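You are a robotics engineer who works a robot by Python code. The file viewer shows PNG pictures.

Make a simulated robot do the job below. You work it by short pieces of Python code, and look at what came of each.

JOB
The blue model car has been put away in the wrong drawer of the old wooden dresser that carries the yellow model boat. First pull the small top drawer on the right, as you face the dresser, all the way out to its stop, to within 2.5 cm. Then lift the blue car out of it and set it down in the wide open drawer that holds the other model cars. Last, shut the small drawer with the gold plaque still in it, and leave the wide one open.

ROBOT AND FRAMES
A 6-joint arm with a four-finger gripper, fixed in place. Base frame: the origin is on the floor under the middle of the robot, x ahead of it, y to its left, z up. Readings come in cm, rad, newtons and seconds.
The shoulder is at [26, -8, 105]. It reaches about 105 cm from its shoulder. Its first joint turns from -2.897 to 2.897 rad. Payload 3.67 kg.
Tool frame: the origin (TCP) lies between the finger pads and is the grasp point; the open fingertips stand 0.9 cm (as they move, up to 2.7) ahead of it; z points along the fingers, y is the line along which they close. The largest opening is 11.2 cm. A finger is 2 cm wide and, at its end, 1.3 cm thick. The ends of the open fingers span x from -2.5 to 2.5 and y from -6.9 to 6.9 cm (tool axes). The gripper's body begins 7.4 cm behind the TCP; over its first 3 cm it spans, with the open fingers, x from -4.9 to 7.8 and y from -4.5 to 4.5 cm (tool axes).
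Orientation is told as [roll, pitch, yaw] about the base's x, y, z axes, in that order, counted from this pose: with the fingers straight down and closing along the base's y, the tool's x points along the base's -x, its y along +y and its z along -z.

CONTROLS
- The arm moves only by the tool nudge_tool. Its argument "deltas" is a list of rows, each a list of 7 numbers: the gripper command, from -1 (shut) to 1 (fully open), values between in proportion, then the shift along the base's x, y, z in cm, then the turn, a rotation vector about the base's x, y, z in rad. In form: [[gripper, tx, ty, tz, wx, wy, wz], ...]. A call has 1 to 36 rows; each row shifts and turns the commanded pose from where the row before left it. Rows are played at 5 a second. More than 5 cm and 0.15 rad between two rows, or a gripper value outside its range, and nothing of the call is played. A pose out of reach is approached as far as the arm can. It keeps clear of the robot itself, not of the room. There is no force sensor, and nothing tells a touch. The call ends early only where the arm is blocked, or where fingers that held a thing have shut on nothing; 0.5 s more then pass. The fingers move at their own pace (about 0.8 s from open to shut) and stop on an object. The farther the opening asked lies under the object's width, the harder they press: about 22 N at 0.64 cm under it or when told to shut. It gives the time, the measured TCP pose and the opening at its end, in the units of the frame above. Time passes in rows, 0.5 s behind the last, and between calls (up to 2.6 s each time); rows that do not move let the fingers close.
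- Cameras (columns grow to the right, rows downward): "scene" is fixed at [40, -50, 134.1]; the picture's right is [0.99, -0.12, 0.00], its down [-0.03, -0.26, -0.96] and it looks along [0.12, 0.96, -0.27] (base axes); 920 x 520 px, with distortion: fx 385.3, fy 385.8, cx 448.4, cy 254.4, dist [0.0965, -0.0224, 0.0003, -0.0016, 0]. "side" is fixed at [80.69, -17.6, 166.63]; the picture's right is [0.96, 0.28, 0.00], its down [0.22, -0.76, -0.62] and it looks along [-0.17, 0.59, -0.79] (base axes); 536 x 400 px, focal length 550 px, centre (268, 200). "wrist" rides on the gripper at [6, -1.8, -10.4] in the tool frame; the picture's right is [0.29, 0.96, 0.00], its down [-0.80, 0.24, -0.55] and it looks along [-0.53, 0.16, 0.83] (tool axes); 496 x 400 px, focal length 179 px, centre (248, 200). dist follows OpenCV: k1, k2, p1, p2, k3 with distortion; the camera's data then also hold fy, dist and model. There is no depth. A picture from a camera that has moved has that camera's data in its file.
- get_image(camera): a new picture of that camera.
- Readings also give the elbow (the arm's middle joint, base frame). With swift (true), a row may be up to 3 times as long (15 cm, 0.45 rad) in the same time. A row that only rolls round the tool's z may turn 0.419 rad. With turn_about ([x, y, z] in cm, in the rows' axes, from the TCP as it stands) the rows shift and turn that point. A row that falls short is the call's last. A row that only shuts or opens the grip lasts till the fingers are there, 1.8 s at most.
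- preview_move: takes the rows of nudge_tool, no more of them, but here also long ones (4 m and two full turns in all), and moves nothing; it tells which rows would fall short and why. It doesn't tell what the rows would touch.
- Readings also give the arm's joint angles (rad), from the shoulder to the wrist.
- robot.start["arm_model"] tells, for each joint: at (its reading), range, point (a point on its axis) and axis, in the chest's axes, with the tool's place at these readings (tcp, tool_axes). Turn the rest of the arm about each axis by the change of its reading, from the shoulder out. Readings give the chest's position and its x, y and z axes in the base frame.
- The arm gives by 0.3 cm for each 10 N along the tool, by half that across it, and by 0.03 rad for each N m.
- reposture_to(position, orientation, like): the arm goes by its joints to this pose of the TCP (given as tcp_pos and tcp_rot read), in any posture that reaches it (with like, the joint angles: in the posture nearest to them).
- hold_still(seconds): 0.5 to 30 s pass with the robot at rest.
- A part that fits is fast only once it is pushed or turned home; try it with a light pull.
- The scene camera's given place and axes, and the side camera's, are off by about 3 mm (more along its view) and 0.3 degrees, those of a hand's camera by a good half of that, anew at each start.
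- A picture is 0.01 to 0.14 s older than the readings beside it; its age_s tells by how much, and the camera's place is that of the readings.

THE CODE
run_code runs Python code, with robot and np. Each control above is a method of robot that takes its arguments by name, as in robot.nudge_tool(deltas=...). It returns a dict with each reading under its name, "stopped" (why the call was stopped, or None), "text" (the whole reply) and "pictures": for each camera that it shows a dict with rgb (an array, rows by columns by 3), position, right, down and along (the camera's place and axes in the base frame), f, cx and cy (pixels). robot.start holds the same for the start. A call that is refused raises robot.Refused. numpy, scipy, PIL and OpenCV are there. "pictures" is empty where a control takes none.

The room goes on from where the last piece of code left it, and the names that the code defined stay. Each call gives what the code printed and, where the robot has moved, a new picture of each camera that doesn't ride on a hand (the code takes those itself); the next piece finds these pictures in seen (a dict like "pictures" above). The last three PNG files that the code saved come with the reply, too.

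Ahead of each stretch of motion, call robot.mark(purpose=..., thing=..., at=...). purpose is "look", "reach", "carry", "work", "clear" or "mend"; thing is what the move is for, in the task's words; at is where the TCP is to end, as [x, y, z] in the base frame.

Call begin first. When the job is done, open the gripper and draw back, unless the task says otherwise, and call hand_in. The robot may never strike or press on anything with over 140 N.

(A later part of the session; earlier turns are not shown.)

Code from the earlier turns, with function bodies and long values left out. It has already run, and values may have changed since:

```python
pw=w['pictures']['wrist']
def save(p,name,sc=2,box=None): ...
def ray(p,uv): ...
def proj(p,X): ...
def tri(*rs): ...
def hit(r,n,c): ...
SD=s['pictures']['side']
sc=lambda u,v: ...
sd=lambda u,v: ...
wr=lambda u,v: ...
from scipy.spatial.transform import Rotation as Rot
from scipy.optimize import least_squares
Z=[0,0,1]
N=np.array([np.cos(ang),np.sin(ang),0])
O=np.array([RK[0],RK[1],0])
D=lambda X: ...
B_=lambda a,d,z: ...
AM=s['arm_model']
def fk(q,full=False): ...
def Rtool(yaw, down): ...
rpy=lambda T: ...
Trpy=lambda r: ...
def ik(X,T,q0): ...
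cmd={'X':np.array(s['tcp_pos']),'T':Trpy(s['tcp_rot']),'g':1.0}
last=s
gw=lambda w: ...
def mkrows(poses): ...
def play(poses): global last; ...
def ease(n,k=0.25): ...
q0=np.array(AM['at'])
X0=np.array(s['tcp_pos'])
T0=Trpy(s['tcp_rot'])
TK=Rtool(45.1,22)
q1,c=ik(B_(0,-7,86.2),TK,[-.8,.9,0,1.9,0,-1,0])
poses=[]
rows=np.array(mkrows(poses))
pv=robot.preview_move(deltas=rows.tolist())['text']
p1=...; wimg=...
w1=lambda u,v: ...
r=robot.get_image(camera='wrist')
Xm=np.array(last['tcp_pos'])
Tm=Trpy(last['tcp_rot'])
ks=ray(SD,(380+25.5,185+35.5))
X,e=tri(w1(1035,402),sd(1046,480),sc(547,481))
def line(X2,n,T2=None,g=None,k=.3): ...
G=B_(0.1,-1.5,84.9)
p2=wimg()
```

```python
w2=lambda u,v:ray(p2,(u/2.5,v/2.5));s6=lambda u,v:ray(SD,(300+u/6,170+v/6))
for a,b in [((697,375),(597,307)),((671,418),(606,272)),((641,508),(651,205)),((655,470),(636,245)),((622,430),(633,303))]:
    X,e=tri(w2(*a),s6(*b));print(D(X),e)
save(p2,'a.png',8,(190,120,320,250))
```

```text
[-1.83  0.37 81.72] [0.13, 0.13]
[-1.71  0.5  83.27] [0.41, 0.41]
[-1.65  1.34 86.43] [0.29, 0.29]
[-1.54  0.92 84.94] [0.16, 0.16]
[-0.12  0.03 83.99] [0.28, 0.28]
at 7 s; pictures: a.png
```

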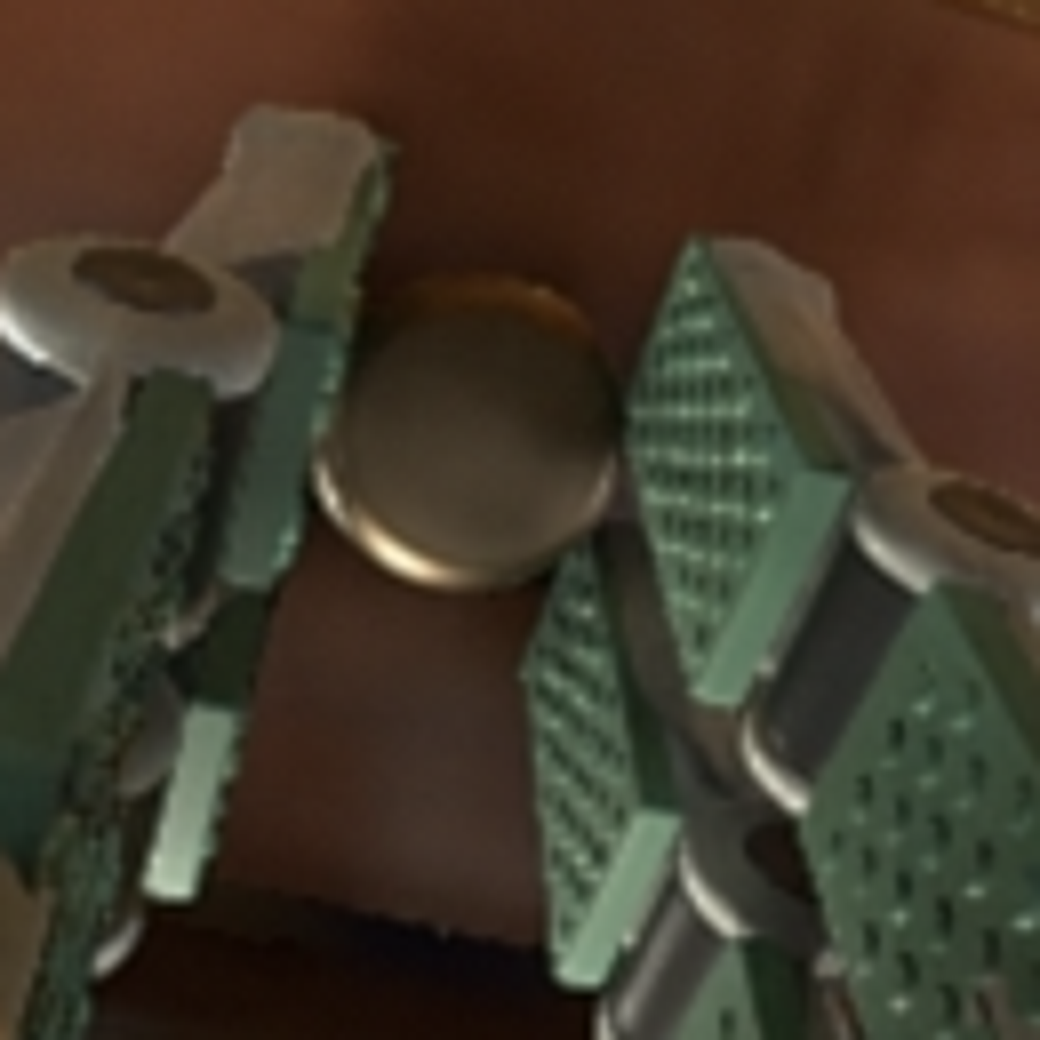

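```python
robot.mark(purpose='work',thing='small top drawer on the right',at=B_(0,-18.5,84.95).tolist())
play(line(B_(0.0,-18.5,84.95),13))
p3=wimg(sc=2);print(D(p3['position']));save(p3,'b.png',8,(190,120,320,250))
save(robot.get_image(camera='side')['pictures']['side'],'a.png',3)
```

```text
stopped None t 10.4 D [ -0.11 -18.43  85.17] cmdD [  0.   -18.5   84.95] w 2.75 roterr [4. 4. 7.] q [-0.813, 0.82, 0.0, 2.197, 0.019, -1.065, 0.003]
[  1.78 -30.23  83.45]
at 10 s; pictures: scene, side, w.png, b.png, a.png
```

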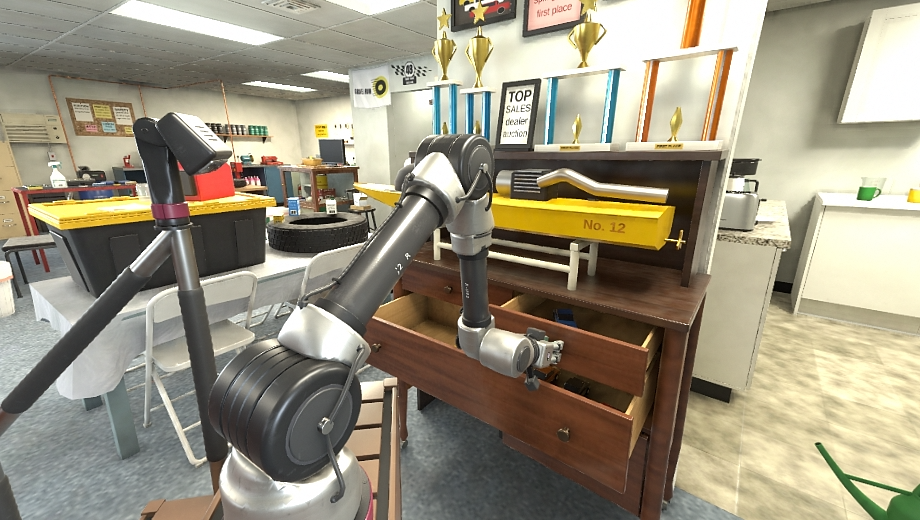

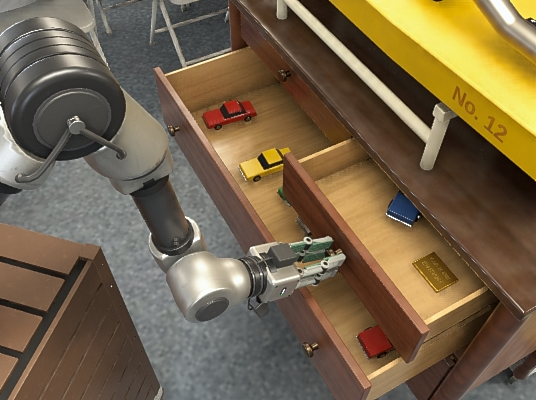

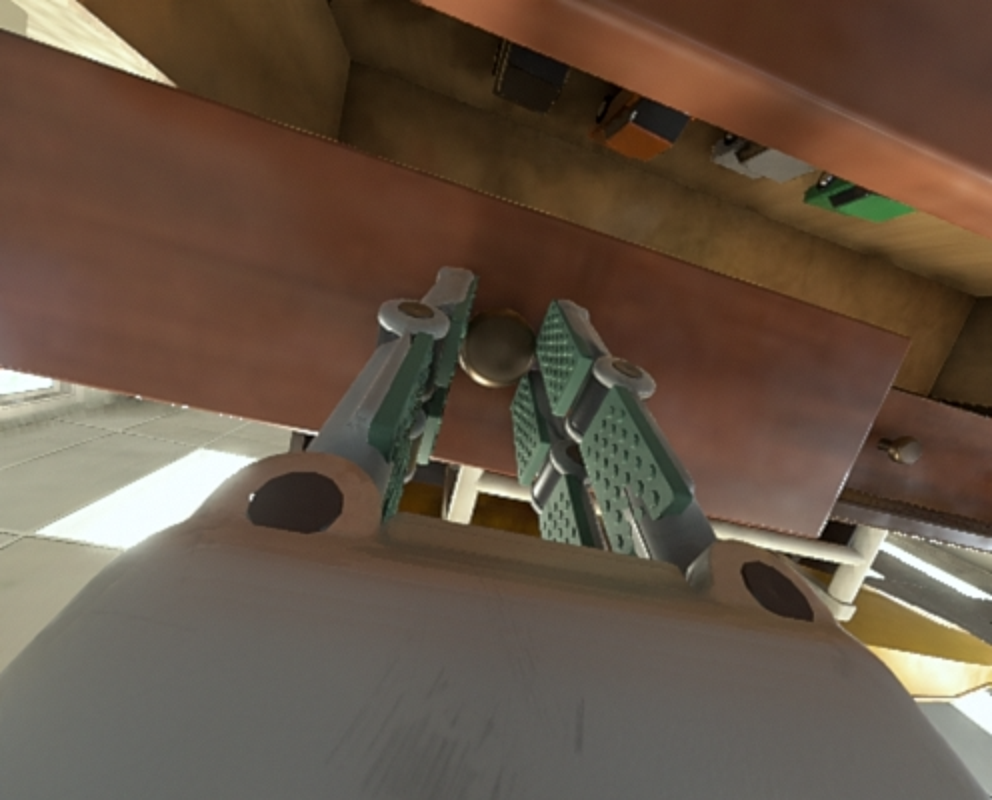

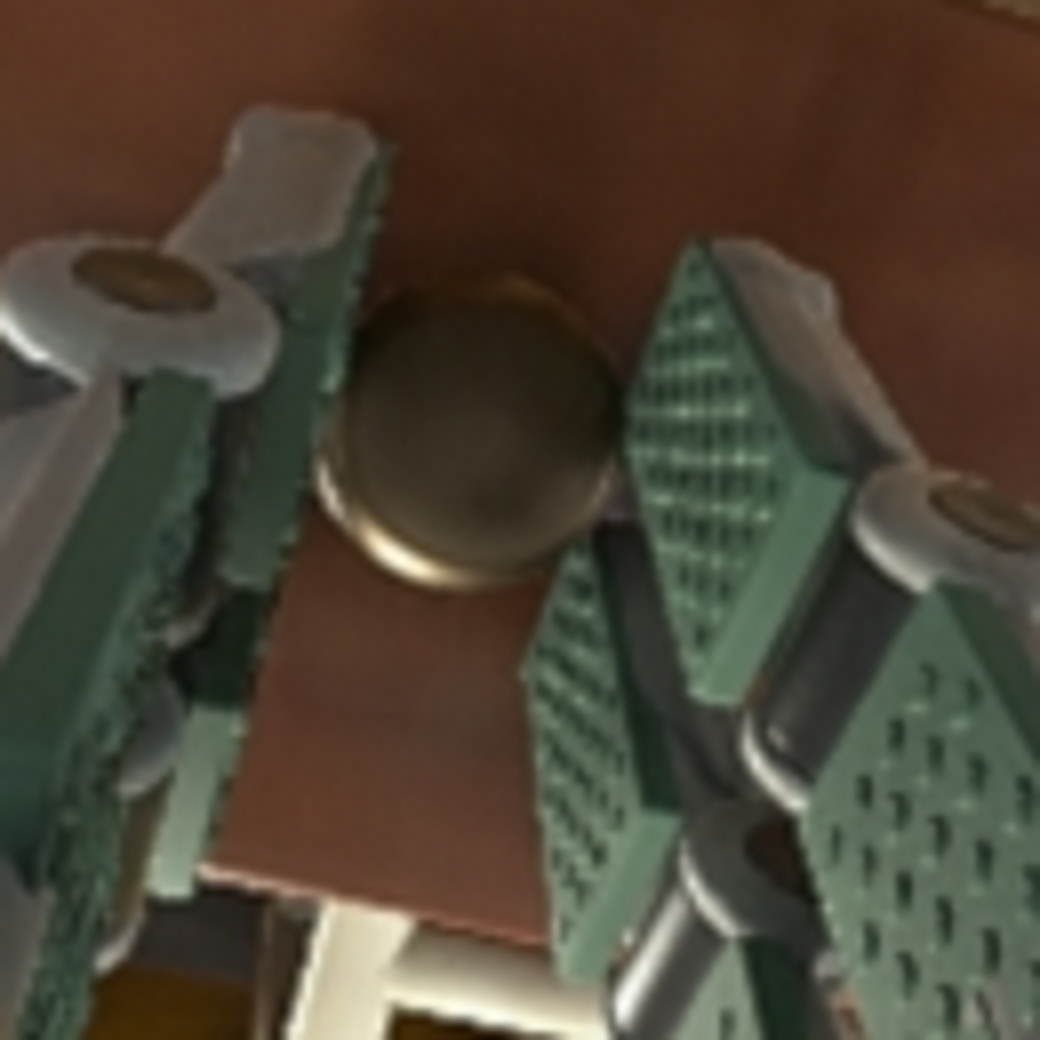

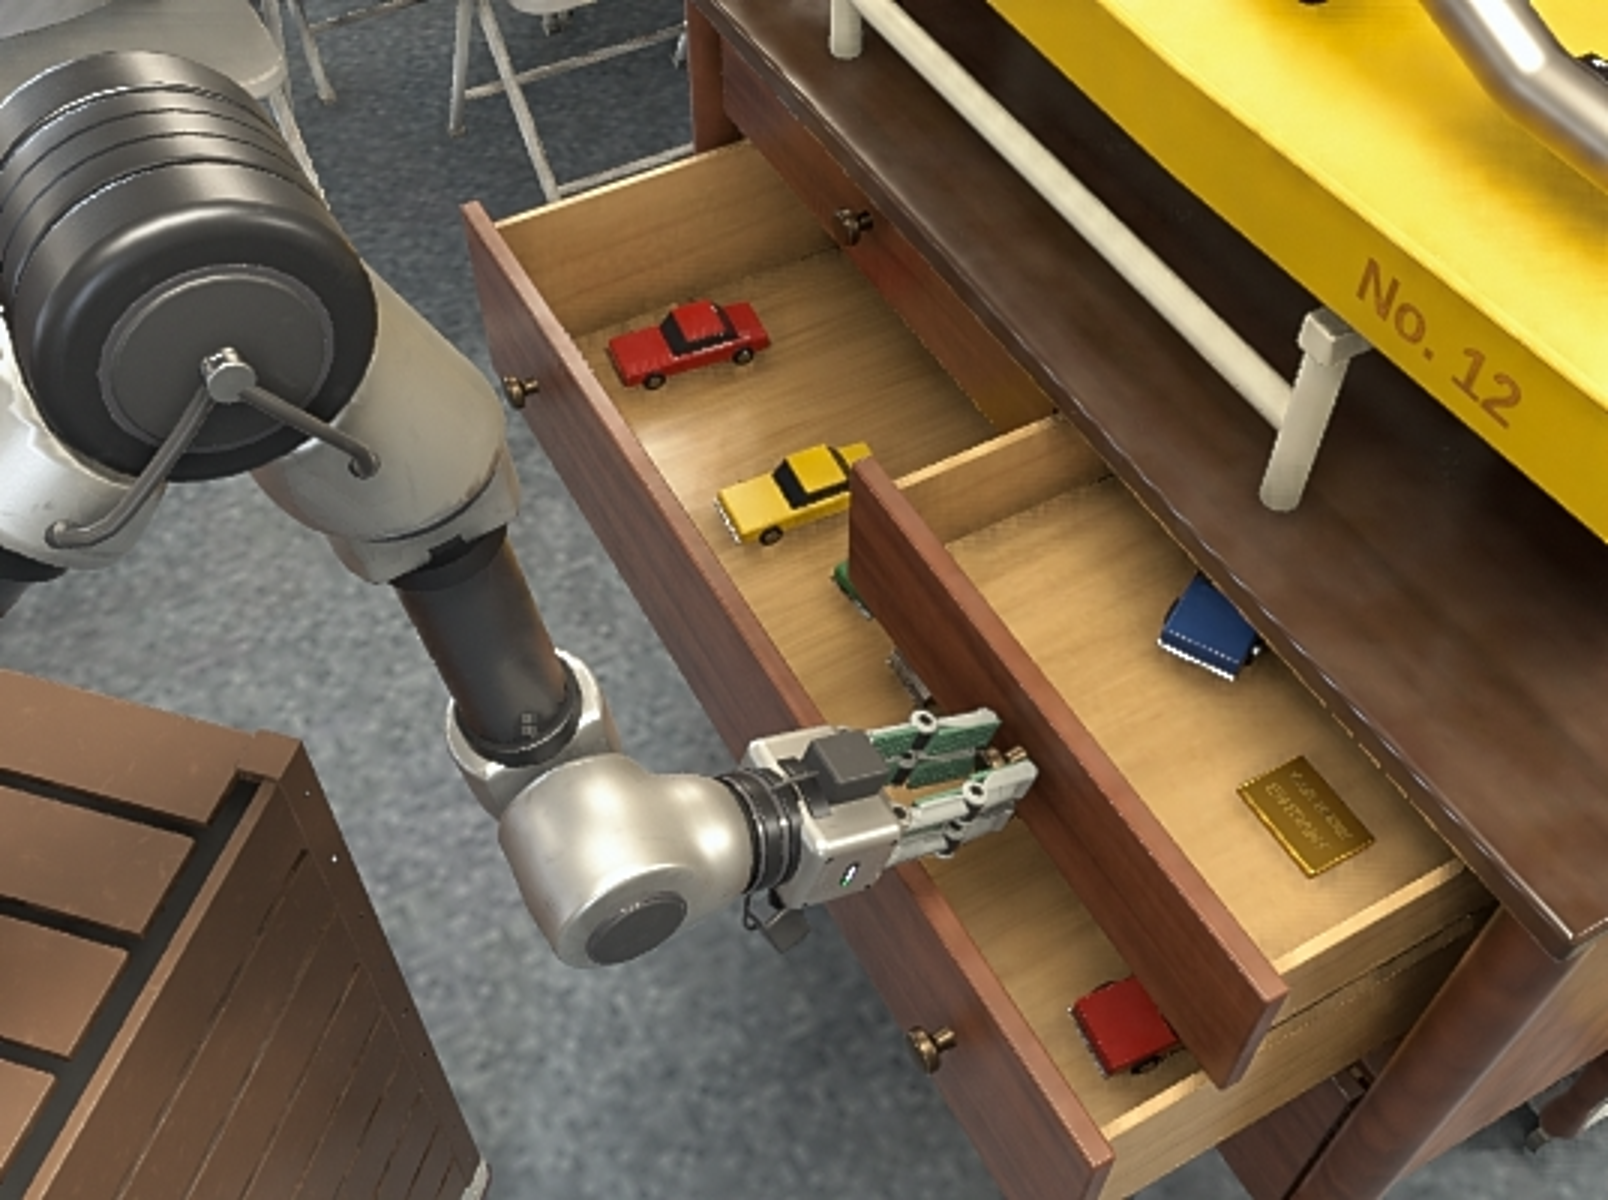

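```python
for uv in [(1160,640),(1232,678),(1238,788),(1313,876)]:print(D(hit(sd(*uv),Z,81)))
print(robot.preview_move(deltas=[[-1,*(-N*1.0),0,0,0]]*18)['text'])
for dn in (22,30,35,40,45):
    q=np.array(last['joint angles'])
    for tr in (28,30,32,34,36):
        T=Rtool(45.1,dn);q,c=ik(B_(0,.3-tr,84.2)-2*T[:,2],T,q);print(dn,tr,np.round(q[3],3),end=' | ')
    print()
```

```text
[-5.03 -0.23 81.  ]
[-0.37  1.98 81.  ]
[ 6.32 -2.78 81.  ]
[13.21 -2.69 81.  ]
would fall short: row 14, 15, 16, 17, 18 (row 14: joint 3 at its end (1 is at the shoulder); short by 0.6 cm and 0.0 rad; no clear posture reaches the last pose from here; it does with the tool turned by [0.175, -0.087, 0.175] rad about the base axes)
22 28 2.495 | 22 30 2.547 | 22 32 2.597 | 22 34 2.647 | 22 36 2.696 | 
30 28 2.479 | 30 30 2.533 | 30 32 2.585 | 30 34 2.638 | 30 36 2.689 | 
35 28 2.457 | 35 30 2.512 | 35 32 2.565 | 35 34 2.619 | 35 36 2.671 | 
40 28 2.426 | 40 30 2.482 | 40 32 2.536 | 40 34 2.591 | 40 36 2.644 | 
45 28 2.387 | 45 30 2.444 | 45 32 2.499 | 45 34 2.554 | 45 36 2.609 |
at 10 s; pictures: scene, side
```

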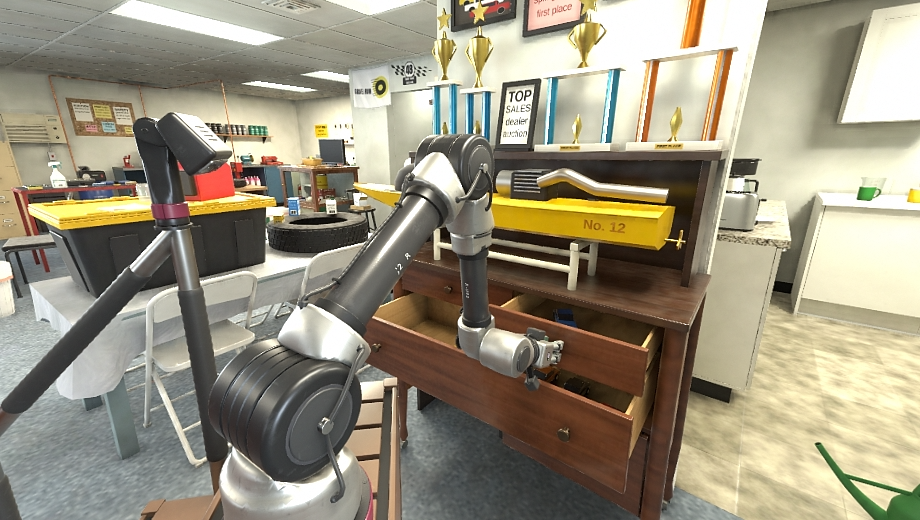

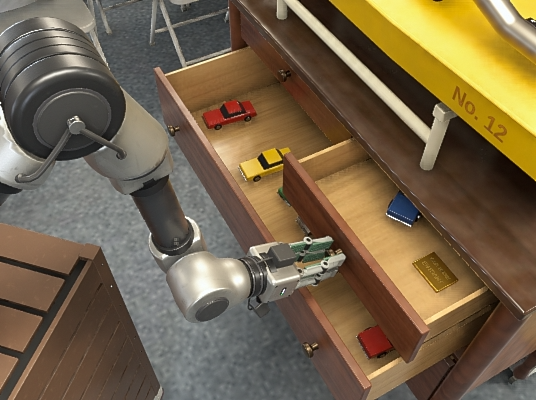

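```python
KC=cmd['X']+2*TK[:,2];print(D(KC))
def kpose(tr,dn,yw=0):
    T=Rtool(45.1+yw,dn);return KC-N*(tr-17)-2*T[:,2],T,-1
rg=np.array(AM['range'])
for yw in (0,5,10,15):
  for dn in (22,15,10,7,5,2):
    q=np.array(last['joint angles'])
    for tr in np.arange(26,42,.5):
        X,T,_=kpose(tr,dn,yw);q,c=ik(X,T,q)
        if q[3]>2.555 or q[5]<-1.995:break
    print(yw,dn,tr-.5,q)
```

```text
[  0.   -16.65  84.2 ]
0 22 30.0 [-0.83  0.81  0.    2.56  0.04 -1.41  0.01]
0 15 30.5 [-0.83  0.92  0.    2.56  0.04 -1.65  0.01]
0 10 31.0 [-0.83  1.    0.    2.56  0.04 -1.81  0.02]
0 7 32.0 [-0.83  1.05  0.    2.56  0.05 -1.92  0.02]
0 5 32.5 [-0.83  1.09  0.    2.56  0.05 -1.99  0.02]
0 2 30.5 [-0.83  1.1   0.    2.5   0.05 -2.    0.02]
5 22 29.5 [-0.75  0.8   0.    2.56 -0.11 -1.4  -0.03]
5 15 30.0 [-0.75  0.91  0.    2.56 -0.12 -1.63 -0.04]
5 10 30.5 [-0.75  0.98  0.    2.56 -0.13 -1.79 -0.05]
5 7 31.0 [-0.74  1.03  0.    2.56 -0.14 -1.89 -0.06]
5 5 31.5 [-0.74  1.06  0.    2.56 -0.14 -1.96 -0.07]
5 2 30.5 [-0.74  1.09  0.    2.52 -0.14 -2.   -0.06]
10 22 29.5 [-0.68  0.8   0.    2.56 -0.26 -1.4  -0.06]
10 15 29.5 [-0.67  0.89  0.    2.56 -0.28 -1.6  -0.09]
10 10 30.5 [-0.66  0.97  0.    2.57 -0.3  -1.77 -0.12]
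10 7 31.0 [-0.65  1.01  0.    2.57 -0.32 -1.87 -0.13]
10 5 31.0 [-0.65  1.04  0.    2.56 -0.33 -1.92 -0.14]
10 2 31.5 [-0.65  1.09  0.    2.55 -0.35 -2.   -0.16]
15 22 29.5 [-0.61  0.79  0.    2.56 -0.42 -1.37 -0.09]
15 15 30.0 [-0.59  0.88  0.    2.56 -0.44 -1.58 -0.13]
15 10 30.5 [-0.57  0.95  0.    2.56 -0.47 -1.73 -0.17]
15 7 31.0 [-0.56  1.    0.    2.56 -0.5  -1.82 -0.2 ]
15 5 31.5 [-0.56  1.03  0.    2.57 -0.52 -1.88 -0.22]
15 2 32.0 [-0.55  1.07  0.    2.56 -0.55 -1.96 -0.25]
at 10 s; pictures: none, as the robot has not moved
```

```python
for yw in (-5,-10,-15):
  for dn in (22,15,10,7,5):
    q=np.array(last['joint angles'])
    for tr in np.arange(26,42,.5):
        X,T,_=kpose(tr,dn,yw);q,c=ik(X,T,q)
        if q[3]>2.555 or q[5]<-1.995:break
    print(yw,dn,tr-.5,q)
```

```text
-5 22 31.0 [-0.9   0.82  0.    2.56  0.19 -1.42  0.05]
-5 15 31.5 [-0.91  0.93  0.    2.56  0.2  -1.65  0.07]
-5 10 32.5 [-0.91  1.02  0.    2.56  0.22 -1.83  0.09]
-5 7 33.0 [-0.92  1.07  0.    2.56  0.23 -1.93  0.11]
-5 5 34.0 [-0.92  1.12  0.    2.56  0.25 -2.01  0.13]
-10 22 32.0 [-0.97  0.83  0.    2.56  0.33 -1.42  0.08]
-10 15 32.5 [-0.98  0.94  0.    2.56  0.36 -1.64  0.13]
-10 10 34.0 [-1.    1.04  0.    2.56  0.39 -1.83  0.18]
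-10 7 35.0 [-1.01  1.11  0.    2.56  0.42 -1.93  0.21]
-10 5 35.5 [-1.01  1.14  0.    2.56  0.44 -2.    0.23]
-15 22 33.5 [-1.04  0.84  0.    2.56  0.48 -1.41  0.12]
-15 15 34.5 [-1.06  0.96  0.    2.56  0.52 -1.64  0.19]
-15 10 35.5 [-1.08  1.06  0.    2.56  0.56 -1.8   0.25]
-15 7 37.0 [-1.1   1.13  0.    2.56  0.61 -1.91  0.31]
-15 5 37.5 [-1.1   1.17  0.    2.56  0.63 -1.97  0.33]
at 10 s; pictures: none, as the robot has not moved
```

```python
def kp(tr):return kpose(tr,np.interp(tr,[17,27,34],[22,13,7]),np.interp(tr,[17,27,34],[0,-2,-9]))
robot.mark(purpose='work',thing='small top drawer on the right, out to its stop',at=kp(31)[0].tolist())
def lag():return (np.array(last['tcp_pos'])-cmd['X'])@N
def plaque():
    p=robot.get_image(camera='side')['pictures']['side'];im=p['rgb'].astype(int)
    m=(im[...,2]>im[...,0]+35)&(im[...,2]>im[...,1]+20);m[:150]=0;m[:,:280]=0
    v,u=np.nonzero(m);dd=[D(hit(ray(SD,(a,b)),Z,82))[1] for a,b in zip(u,v)]
    return np.sort(dd)[:40].mean()
c0=plaque();print(c0)
play([kp(17+10*e) for e in ease(9)]);tr=27
c=plaque();print(tr,'lag',lag(),'car moved',c0-c)
while lag()<0.35 and last['width']>2.4 and not last['stopped'] and tr<33.5:
    play([kp(tr+.7),kp(tr+1.4)]);tr+=1.4
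    c2=plaque();print(tr,'lag',lag(),'car moved',c-c2)
    if c-c2<0.8:break
    c=c2
p4=wimg(sc=2);save(p4,'b.png',8,(190,120,320,250))
save(robot.get_image(camera='side')['pictures']['side'],'a.png',3)
```

```text
0.5464037329122211
stopped None t 12.4 D [ -0.07 -28.45  84.83] cmdD [ -0.07 -28.59  84.65] w 2.73 roterr [4. 6. 2.] q [-0.852, 0.913, 0.0, 2.456, 0.089, -1.567, 0.028]
27 lag 0.13916420469113078 car moved 10.222744883258075
stopped None t 13.2 D [ -0.19 -29.87  84.8 ] cmdD [ -0.12 -30.    84.61] w 2.66 roterr [-1.  4.  7.] q [-0.874, 0.937, 0.0, 2.48, 0.136, -1.635, 0.038]
28.4 lag 0.1320060442679459 car moved 1.3377858725188982
stopped None t 13.9 D [ -0.31 -31.32  84.56] cmdD [ -0.16 -31.4   84.57] w 2.43 roterr [2. 5. 7.] q [-0.901, 0.967, 0.0, 2.499, 0.19, -1.703, 0.066]
29.799999999999997 lag 0.0803726871417394 car moved 0.905290935498968
stopped stopped in row 2: the held thing left the tool; the commanded pose is now the measured one t 14.6 D [ -0.08 -32.83  84.68] cmdD [ -0.21 -32.81  84.53] w 0.01 roterr [2. 2. 3.] q [-0.92, 1.0, 0.0, 2.522, 0.239, -1.777, 0.091]
31.199999999999996 lag -0.024027714182581726 car moved -0.027084388325592457
at 15 s; pictures: scene, side, w.png, b.png, a.png
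```

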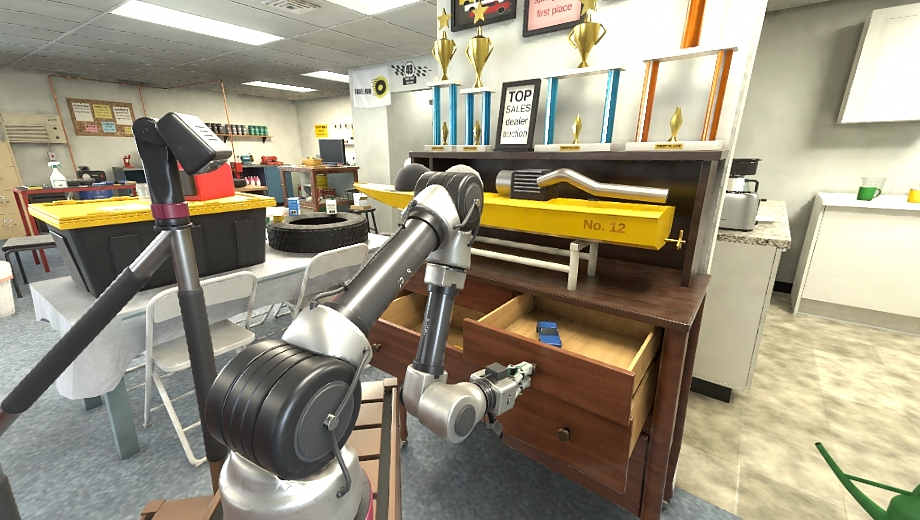

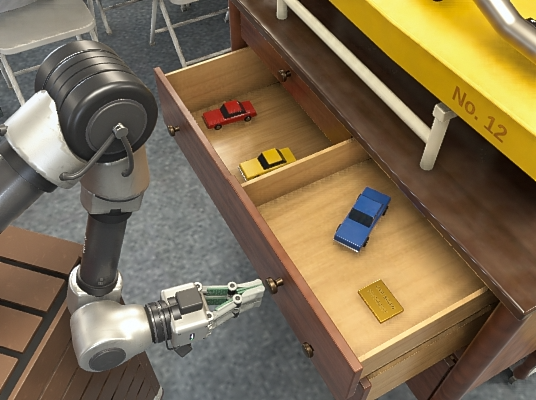

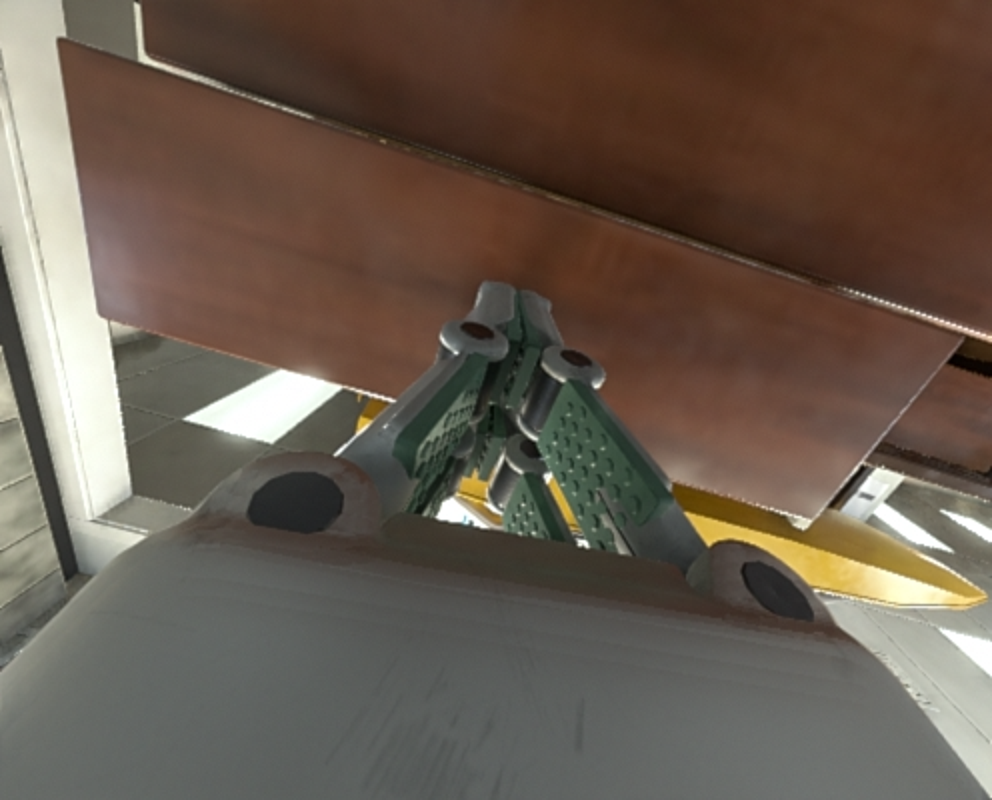

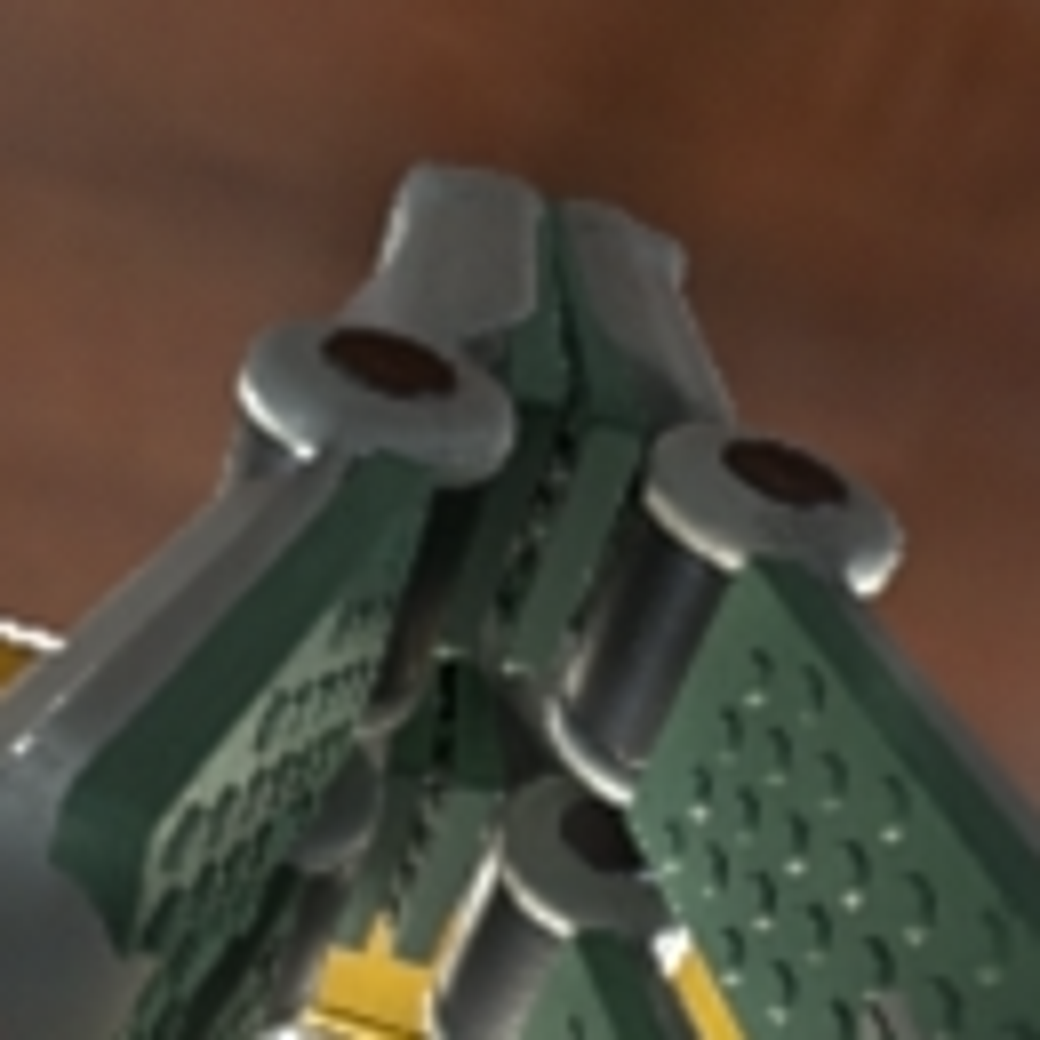

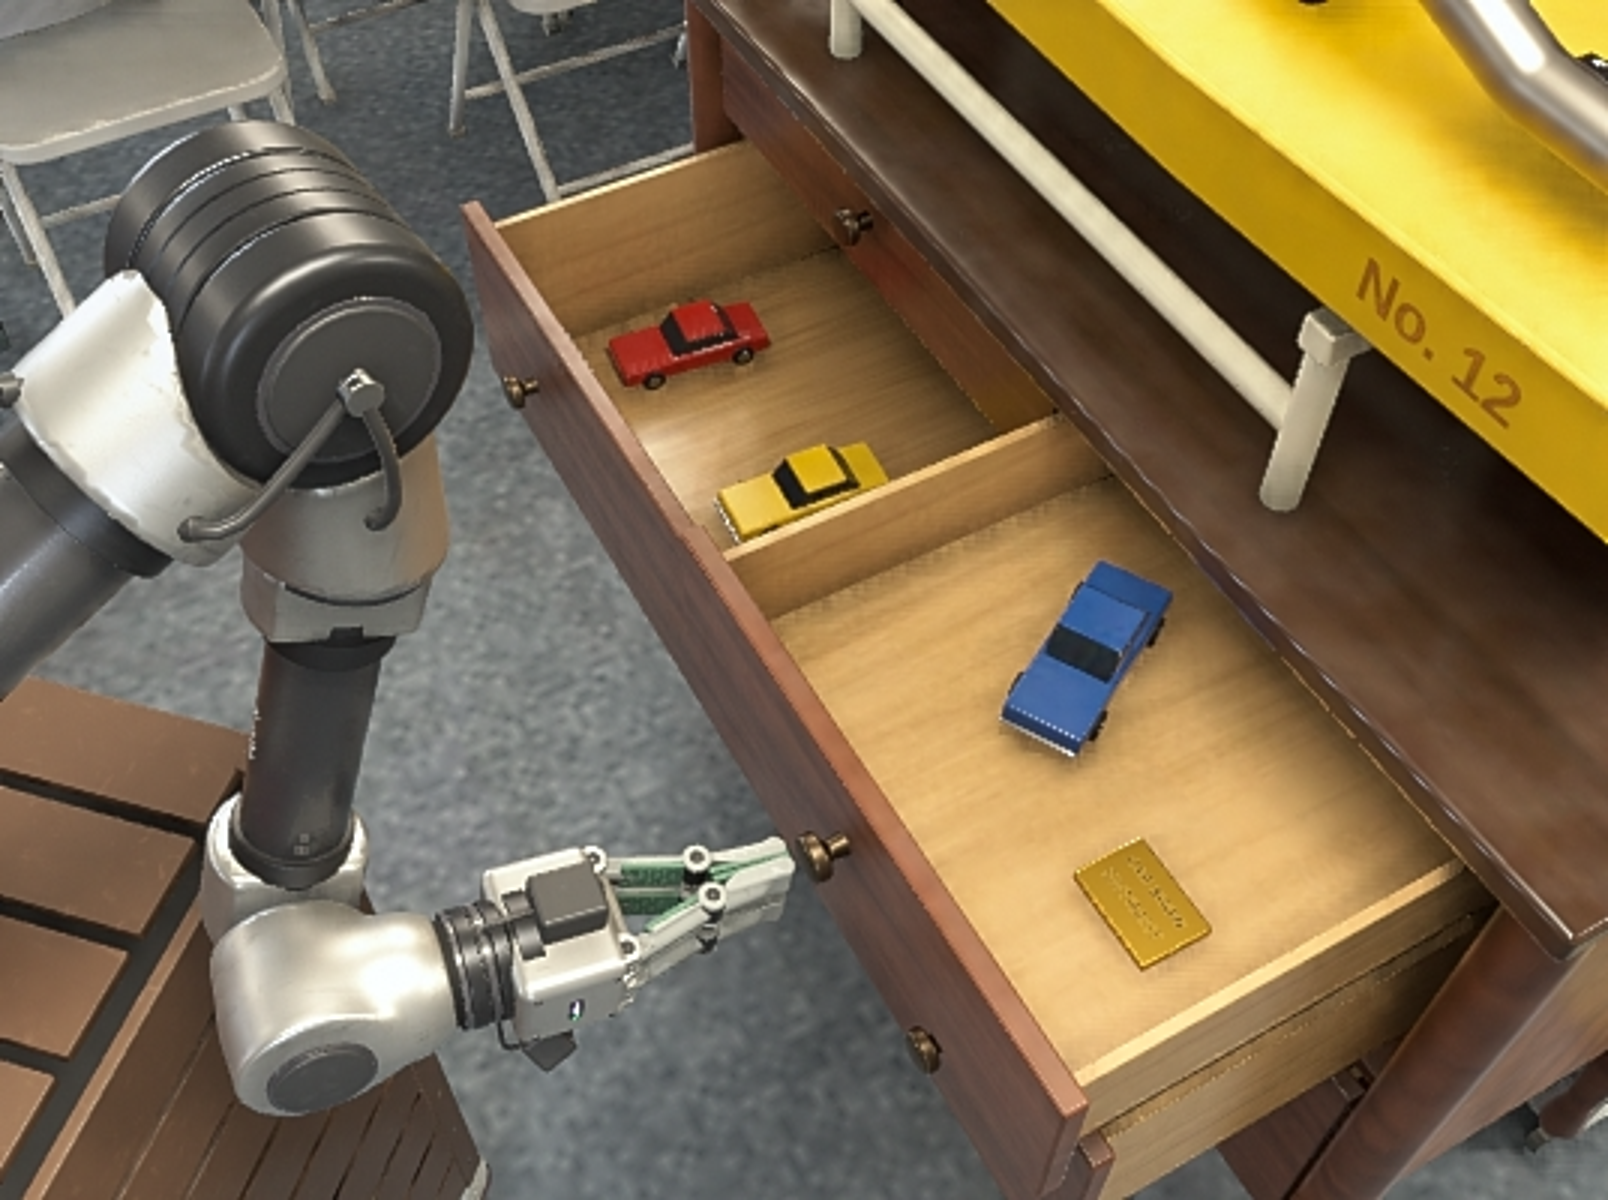

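```python
print('box',tri(sd(300,740),sc(203,655)),D(tri(sd(300,740),sc(203,655))[0]))
S4=robot.get_image(camera='side')['pictures']['side'];save(S4,'a.png',10,(235,255,305,320))
for uv in [(1087,1105),(1288,993),(700,526),(872,459)]:print(D(hit(sd(*uv),Z,89.9)))
w4=lambda u,v:ray(p4,(u/2,v/2))
for a,b in [((98,315),(1065,1117)),((811,520),(683,533)),((57,38),(1040,1195))]:
    X,e=tri(w4(*a),sd(*b));print(D(X),e)
print('old knob face',D(hit(ks,Z,84.15)),'old stem base',D(hit(ray(SD,(416.2,215.8)),Z,84.15)))
```

```text
box (array([37.99, 24.49, 86.33]), [0.17, 0.17]) [-20.22 -51.4   86.33]
[ 20.39 -25.12  89.9 ]
[ 20.5  -13.06  89.9 ]
[-21.03 -25.01  89.9 ]
[-20.78 -12.96  89.9 ]
[ 20.35 -26.33  89.58] [0.08, 0.08]
[-20.97 -26.05  89.84] [0.14, 0.14]
[ 20.36 -26.26  78.28] [0.1, 0.1]
old knob face [-0.36 -0.04 84.15] old stem base [-0.26  2.38 84.15]
at 15 s; pictures: a.png
```

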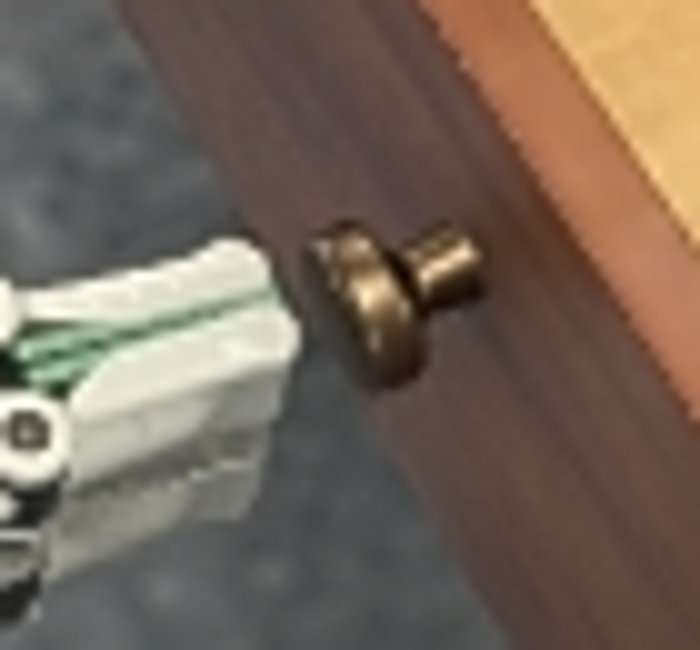

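```python
from scipy.interpolate import PchipInterpolator as PI, CubicSpline
cmd['X']=np.array(last['tcp_pos']);cmd['T']=Trpy(last['tcp_rot'])
qn=np.array(last['joint angles']);print('wrist pts',fk(qn,1)[2][5:],fk(qn)[0]-cmd['X'])
print('box edge',[hit(sd(*uv),Z,86.3) for uv in [(300,740),(160,930),(75,1045)]])
def ikp(X,dn,j4,j6,q):
    def f(v):
        qq=np.array([v[0],v[1],0,v[2],j4,v[3],j6]);x,t=fk(qq);z=t[:,2]
        h=np.array([np.cos(-v[0]),np.sin(-v[0]),0]);hz=np.hypot(z[0],z[1])*np.sign(z@h) if dn<70 else z@h
        return np.r_[x-X,30*(np.arctan2(-z[2],hz)-np.radians(dn))]
    v=least_squares(f,q[[0,1,3,5]]).x;return np.array([v[0],v[1],0,v[2],j4,v[3],j6])
TH=Rtool(45.1,90);XH=B_(-2,-20.9,89.2)
qh,c=ik(XH,TH,[-.9,.5,0,1.8,0,.8,0]);print(qh,c)
d0=D(cmd['X']);dn0=np.degrees(np.arcsin(-cmd['T'][2,2]))
WP=np.array([[*d0,dn0],[-.1,-31.7,85.2,16],[-.2,-30.9,87,28],[-.4,-30.8,90.5,42],[-.9,-29,94.3,60],[-1.5,-25,95.5,76],[-1.9,-21.6,93.8,87],[-2,-20.9,89.2,90]])
ss=np.r_[0,np.cumsum(np.hypot(np.linalg.norm(np.diff(WP[:,:3],axis=0),axis=1)/2.2,np.diff(WP[:,3])/6))];f=PI(ss/ss[-1],WP)
poses=[(cmd['X'],cmd['T'],gw(5))];q=qn
def clr(X,T,dface):
    pts=[(x,z) for x in np.linspace(-2.6,2.6,6) for z in np.linspace(-7,2.2,10)]+[(7.8,-7.4),(9,-11),(5,-7.4)]
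    m=9e9
    for x,z in pts:
        p=D(X+T@np.array([x,0,z]));m=min(m,np.hypot(max(dface-p[1],0,p[1]-dface-1.8),max(0,p[2]-89.8)))
    return m
for e in ease(20,.2):
    w=f(e);q=ikp(B_(*w[:3]),w[3],qn[4]*max(0,1-e/.4),qn[6]+(qh[6]-qn[6])*e,q);X,T=fk(q)
    poses.append((X,T,gw(5+3.6*min(1,e/.15))));print(D(X),np.degrees(rpy(T)),q,round(clr(X,T,-26.3),1))
poses[-1]=(XH,TH,poses[-1][2])
rows=np.array(mkrows(poses));print(np.linalg.norm(rows[:,1:4],axis=1).max(),np.linalg.norm(rows[:,4:],axis=1).max())
print(robot.preview_move(deltas=rows.tolist())['text'])
```

```text
wrist pts [array([47.16,  8.74, 88.71]), array([52.51, 13.11, 87.57])] [-0.11  0.01  0.17]
box edge [array([37.8 , 24.61, 86.3 ]), array([36.21, 11.53, 86.3 ]), array([35.36,  4.55, 86.3 ])]
[-0.84  0.71  0.    1.58 -0.    0.85  0.05] 1.2881747307272536e-26
[ -0.08 -32.67  84.72] [  1.88 -79.8   37.19] [-0.92  0.99  0.    2.52  0.23 -1.75  0.09] 3.8
[ -0.09 -32.23  84.88] [  4.51 -77.54  34.71] [-0.91  0.95  0.    2.52  0.22 -1.68  0.09] 3.2
[ -0.1  -31.68  85.22] [  6.81 -73.73  32.74] [-0.9   0.88  0.    2.52  0.2  -1.55  0.09] 2.6
[ -0.14 -31.21  85.9 ] [  8.07 -68.23  32.08] [-0.88  0.78  0.    2.53  0.16 -1.36  0.09] 1.9
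[ -0.2  -30.91  86.93] [  8.21 -62.08  32.81] [-0.86  0.67  0.    2.52  0.13 -1.15  0.08] 1.5
[ -0.26 -30.86  88.2 ] [  7.59 -56.43  34.5 ] [-0.85  0.57  0.    2.51  0.09 -0.93  0.08] 1.3
[ -0.34 -30.83  89.67] [  6.44 -51.04  36.86] [-0.83  0.48  0.    2.49  0.05 -0.72  0.08] 1.3
[ -0.44 -30.74  91.02] [  4.82 -45.61  39.74] [-0.82  0.4   0.    2.44  0.01 -0.51  0.08] 1.9
[ -0.59 -30.32  92.39] [  3.55 -40.04  41.48] [-0.82  0.35  0.    2.38  0.   -0.29  0.07] 2.4
[ -0.76 -29.64  93.62] [  2.8  -34.42  42.21] [-0.82  0.33  0.    2.29  0.   -0.08  0.07] 2.8
[ -0.93 -28.84  94.41] [  2.17 -28.89  42.82] [-0.83  0.33  0.    2.2   0.    0.1   0.07] 3.1
[ -1.13 -27.65  94.98] [  1.64 -23.38  43.35] [-0.83  0.36  0.    2.1   0.    0.28  0.07] 3.1
[ -1.35 -26.15  95.39] [  1.18 -17.96  43.8 ] [-0.83  0.4   0.    1.98  0.    0.45  0.06] 3.1
[ -1.55 -24.64  95.47] [  0.79 -12.73  44.17] [-0.83  0.46  0.    1.86  0.    0.6   0.06] 3.0
[ -1.75 -22.88  94.89] [ 0.42 -7.16 44.5 ] [-0.84  0.54  0.    1.72  0.    0.75  0.06] 2.6
[ -1.9  -21.62  93.84] [ 0.17 -3.08 44.75] [-0.84  0.61  0.    1.62  0.    0.85  0.06] 1.8
[ -1.96 -21.17  92.31] [ 0.07 -1.19 44.91] [-0.84  0.65  0.    1.59  0.    0.88  0.05] 0.8
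[ -1.99 -20.96  90.68] [ 0.02 -0.27 45.02] [-0.84  0.69  0.    1.57  0.    0.88  0.05] 0.9
[ -2.   -20.9   89.58] [ 0.   -0.02 45.08] [-0.84  0.7   0.    1.58  0.    0.86  0.05] 1.0
[ -2.  -20.9  89.2] [ 0.   0.  45.1] [-0.84  0.71  0.    1.58  0.    0.85  0.05] 1.0
1.8620741819485298 0.1084052370157337
every row is in reach
at 15 s; pictures: scene, side
```

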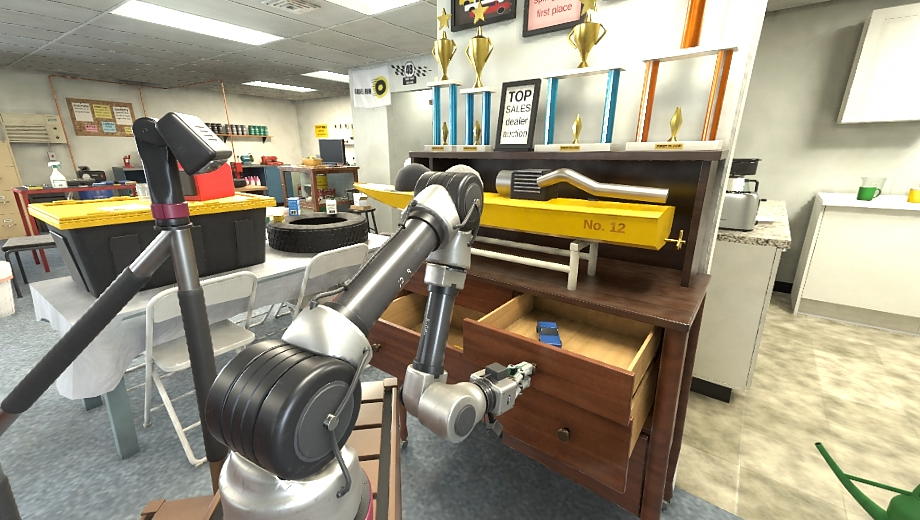

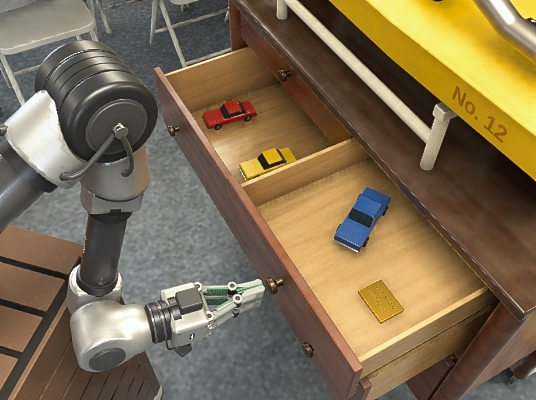

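```python
WP[6]=[-1.9,-21.2,94.0,87];WP[2,1]=-31.1;WP[3,1]=-31.0
ss=np.r_[0,np.cumsum(np.hypot(np.linalg.norm(np.diff(WP[:,:3],axis=0),axis=1)/2.2,np.diff(WP[:,3])/6))];f=PI(ss/ss[-1],WP)
poses=[(cmd['X'],cmd['T'],gw(5))];q=qn
for e in ease(19,.2):
    w=f(e);q=ikp(B_(*w[:3]),w[3],qn[4]*max(0,1-e/.4),qn[6]+(qh[6]-qn[6])*e,q);X,T=fk(q)
    poses.append((X,T,gw(5+3.6*min(1,e/.15))))
poses[-1]=(XH,TH,poses[-1][2])
pv=robot.preview_move(deltas=mkrows(poses))['text'];print(pv)
if 'every row' in pv:
    robot.mark(purpose='reach',thing='front of the small top drawer, to pull it to its stop',at=XH.tolist())
    play(poses)
    p5=wimg(sc=2.5)
    save(robot.get_image(camera='side')['pictures']['side'],'a.png',3)
```

```text
every row is in reach
stopped None t 19.6 D [ -1.91 -20.82  89.2 ] cmdD [ -2.  -20.9  89.2] w 8.58 roterr [-0.  6. -0.] q [-0.838, 0.707, 0.0, 1.576, 0.003, 0.862, 0.049]
at 20 s; pictures: scene, side, w.png, a.png
```

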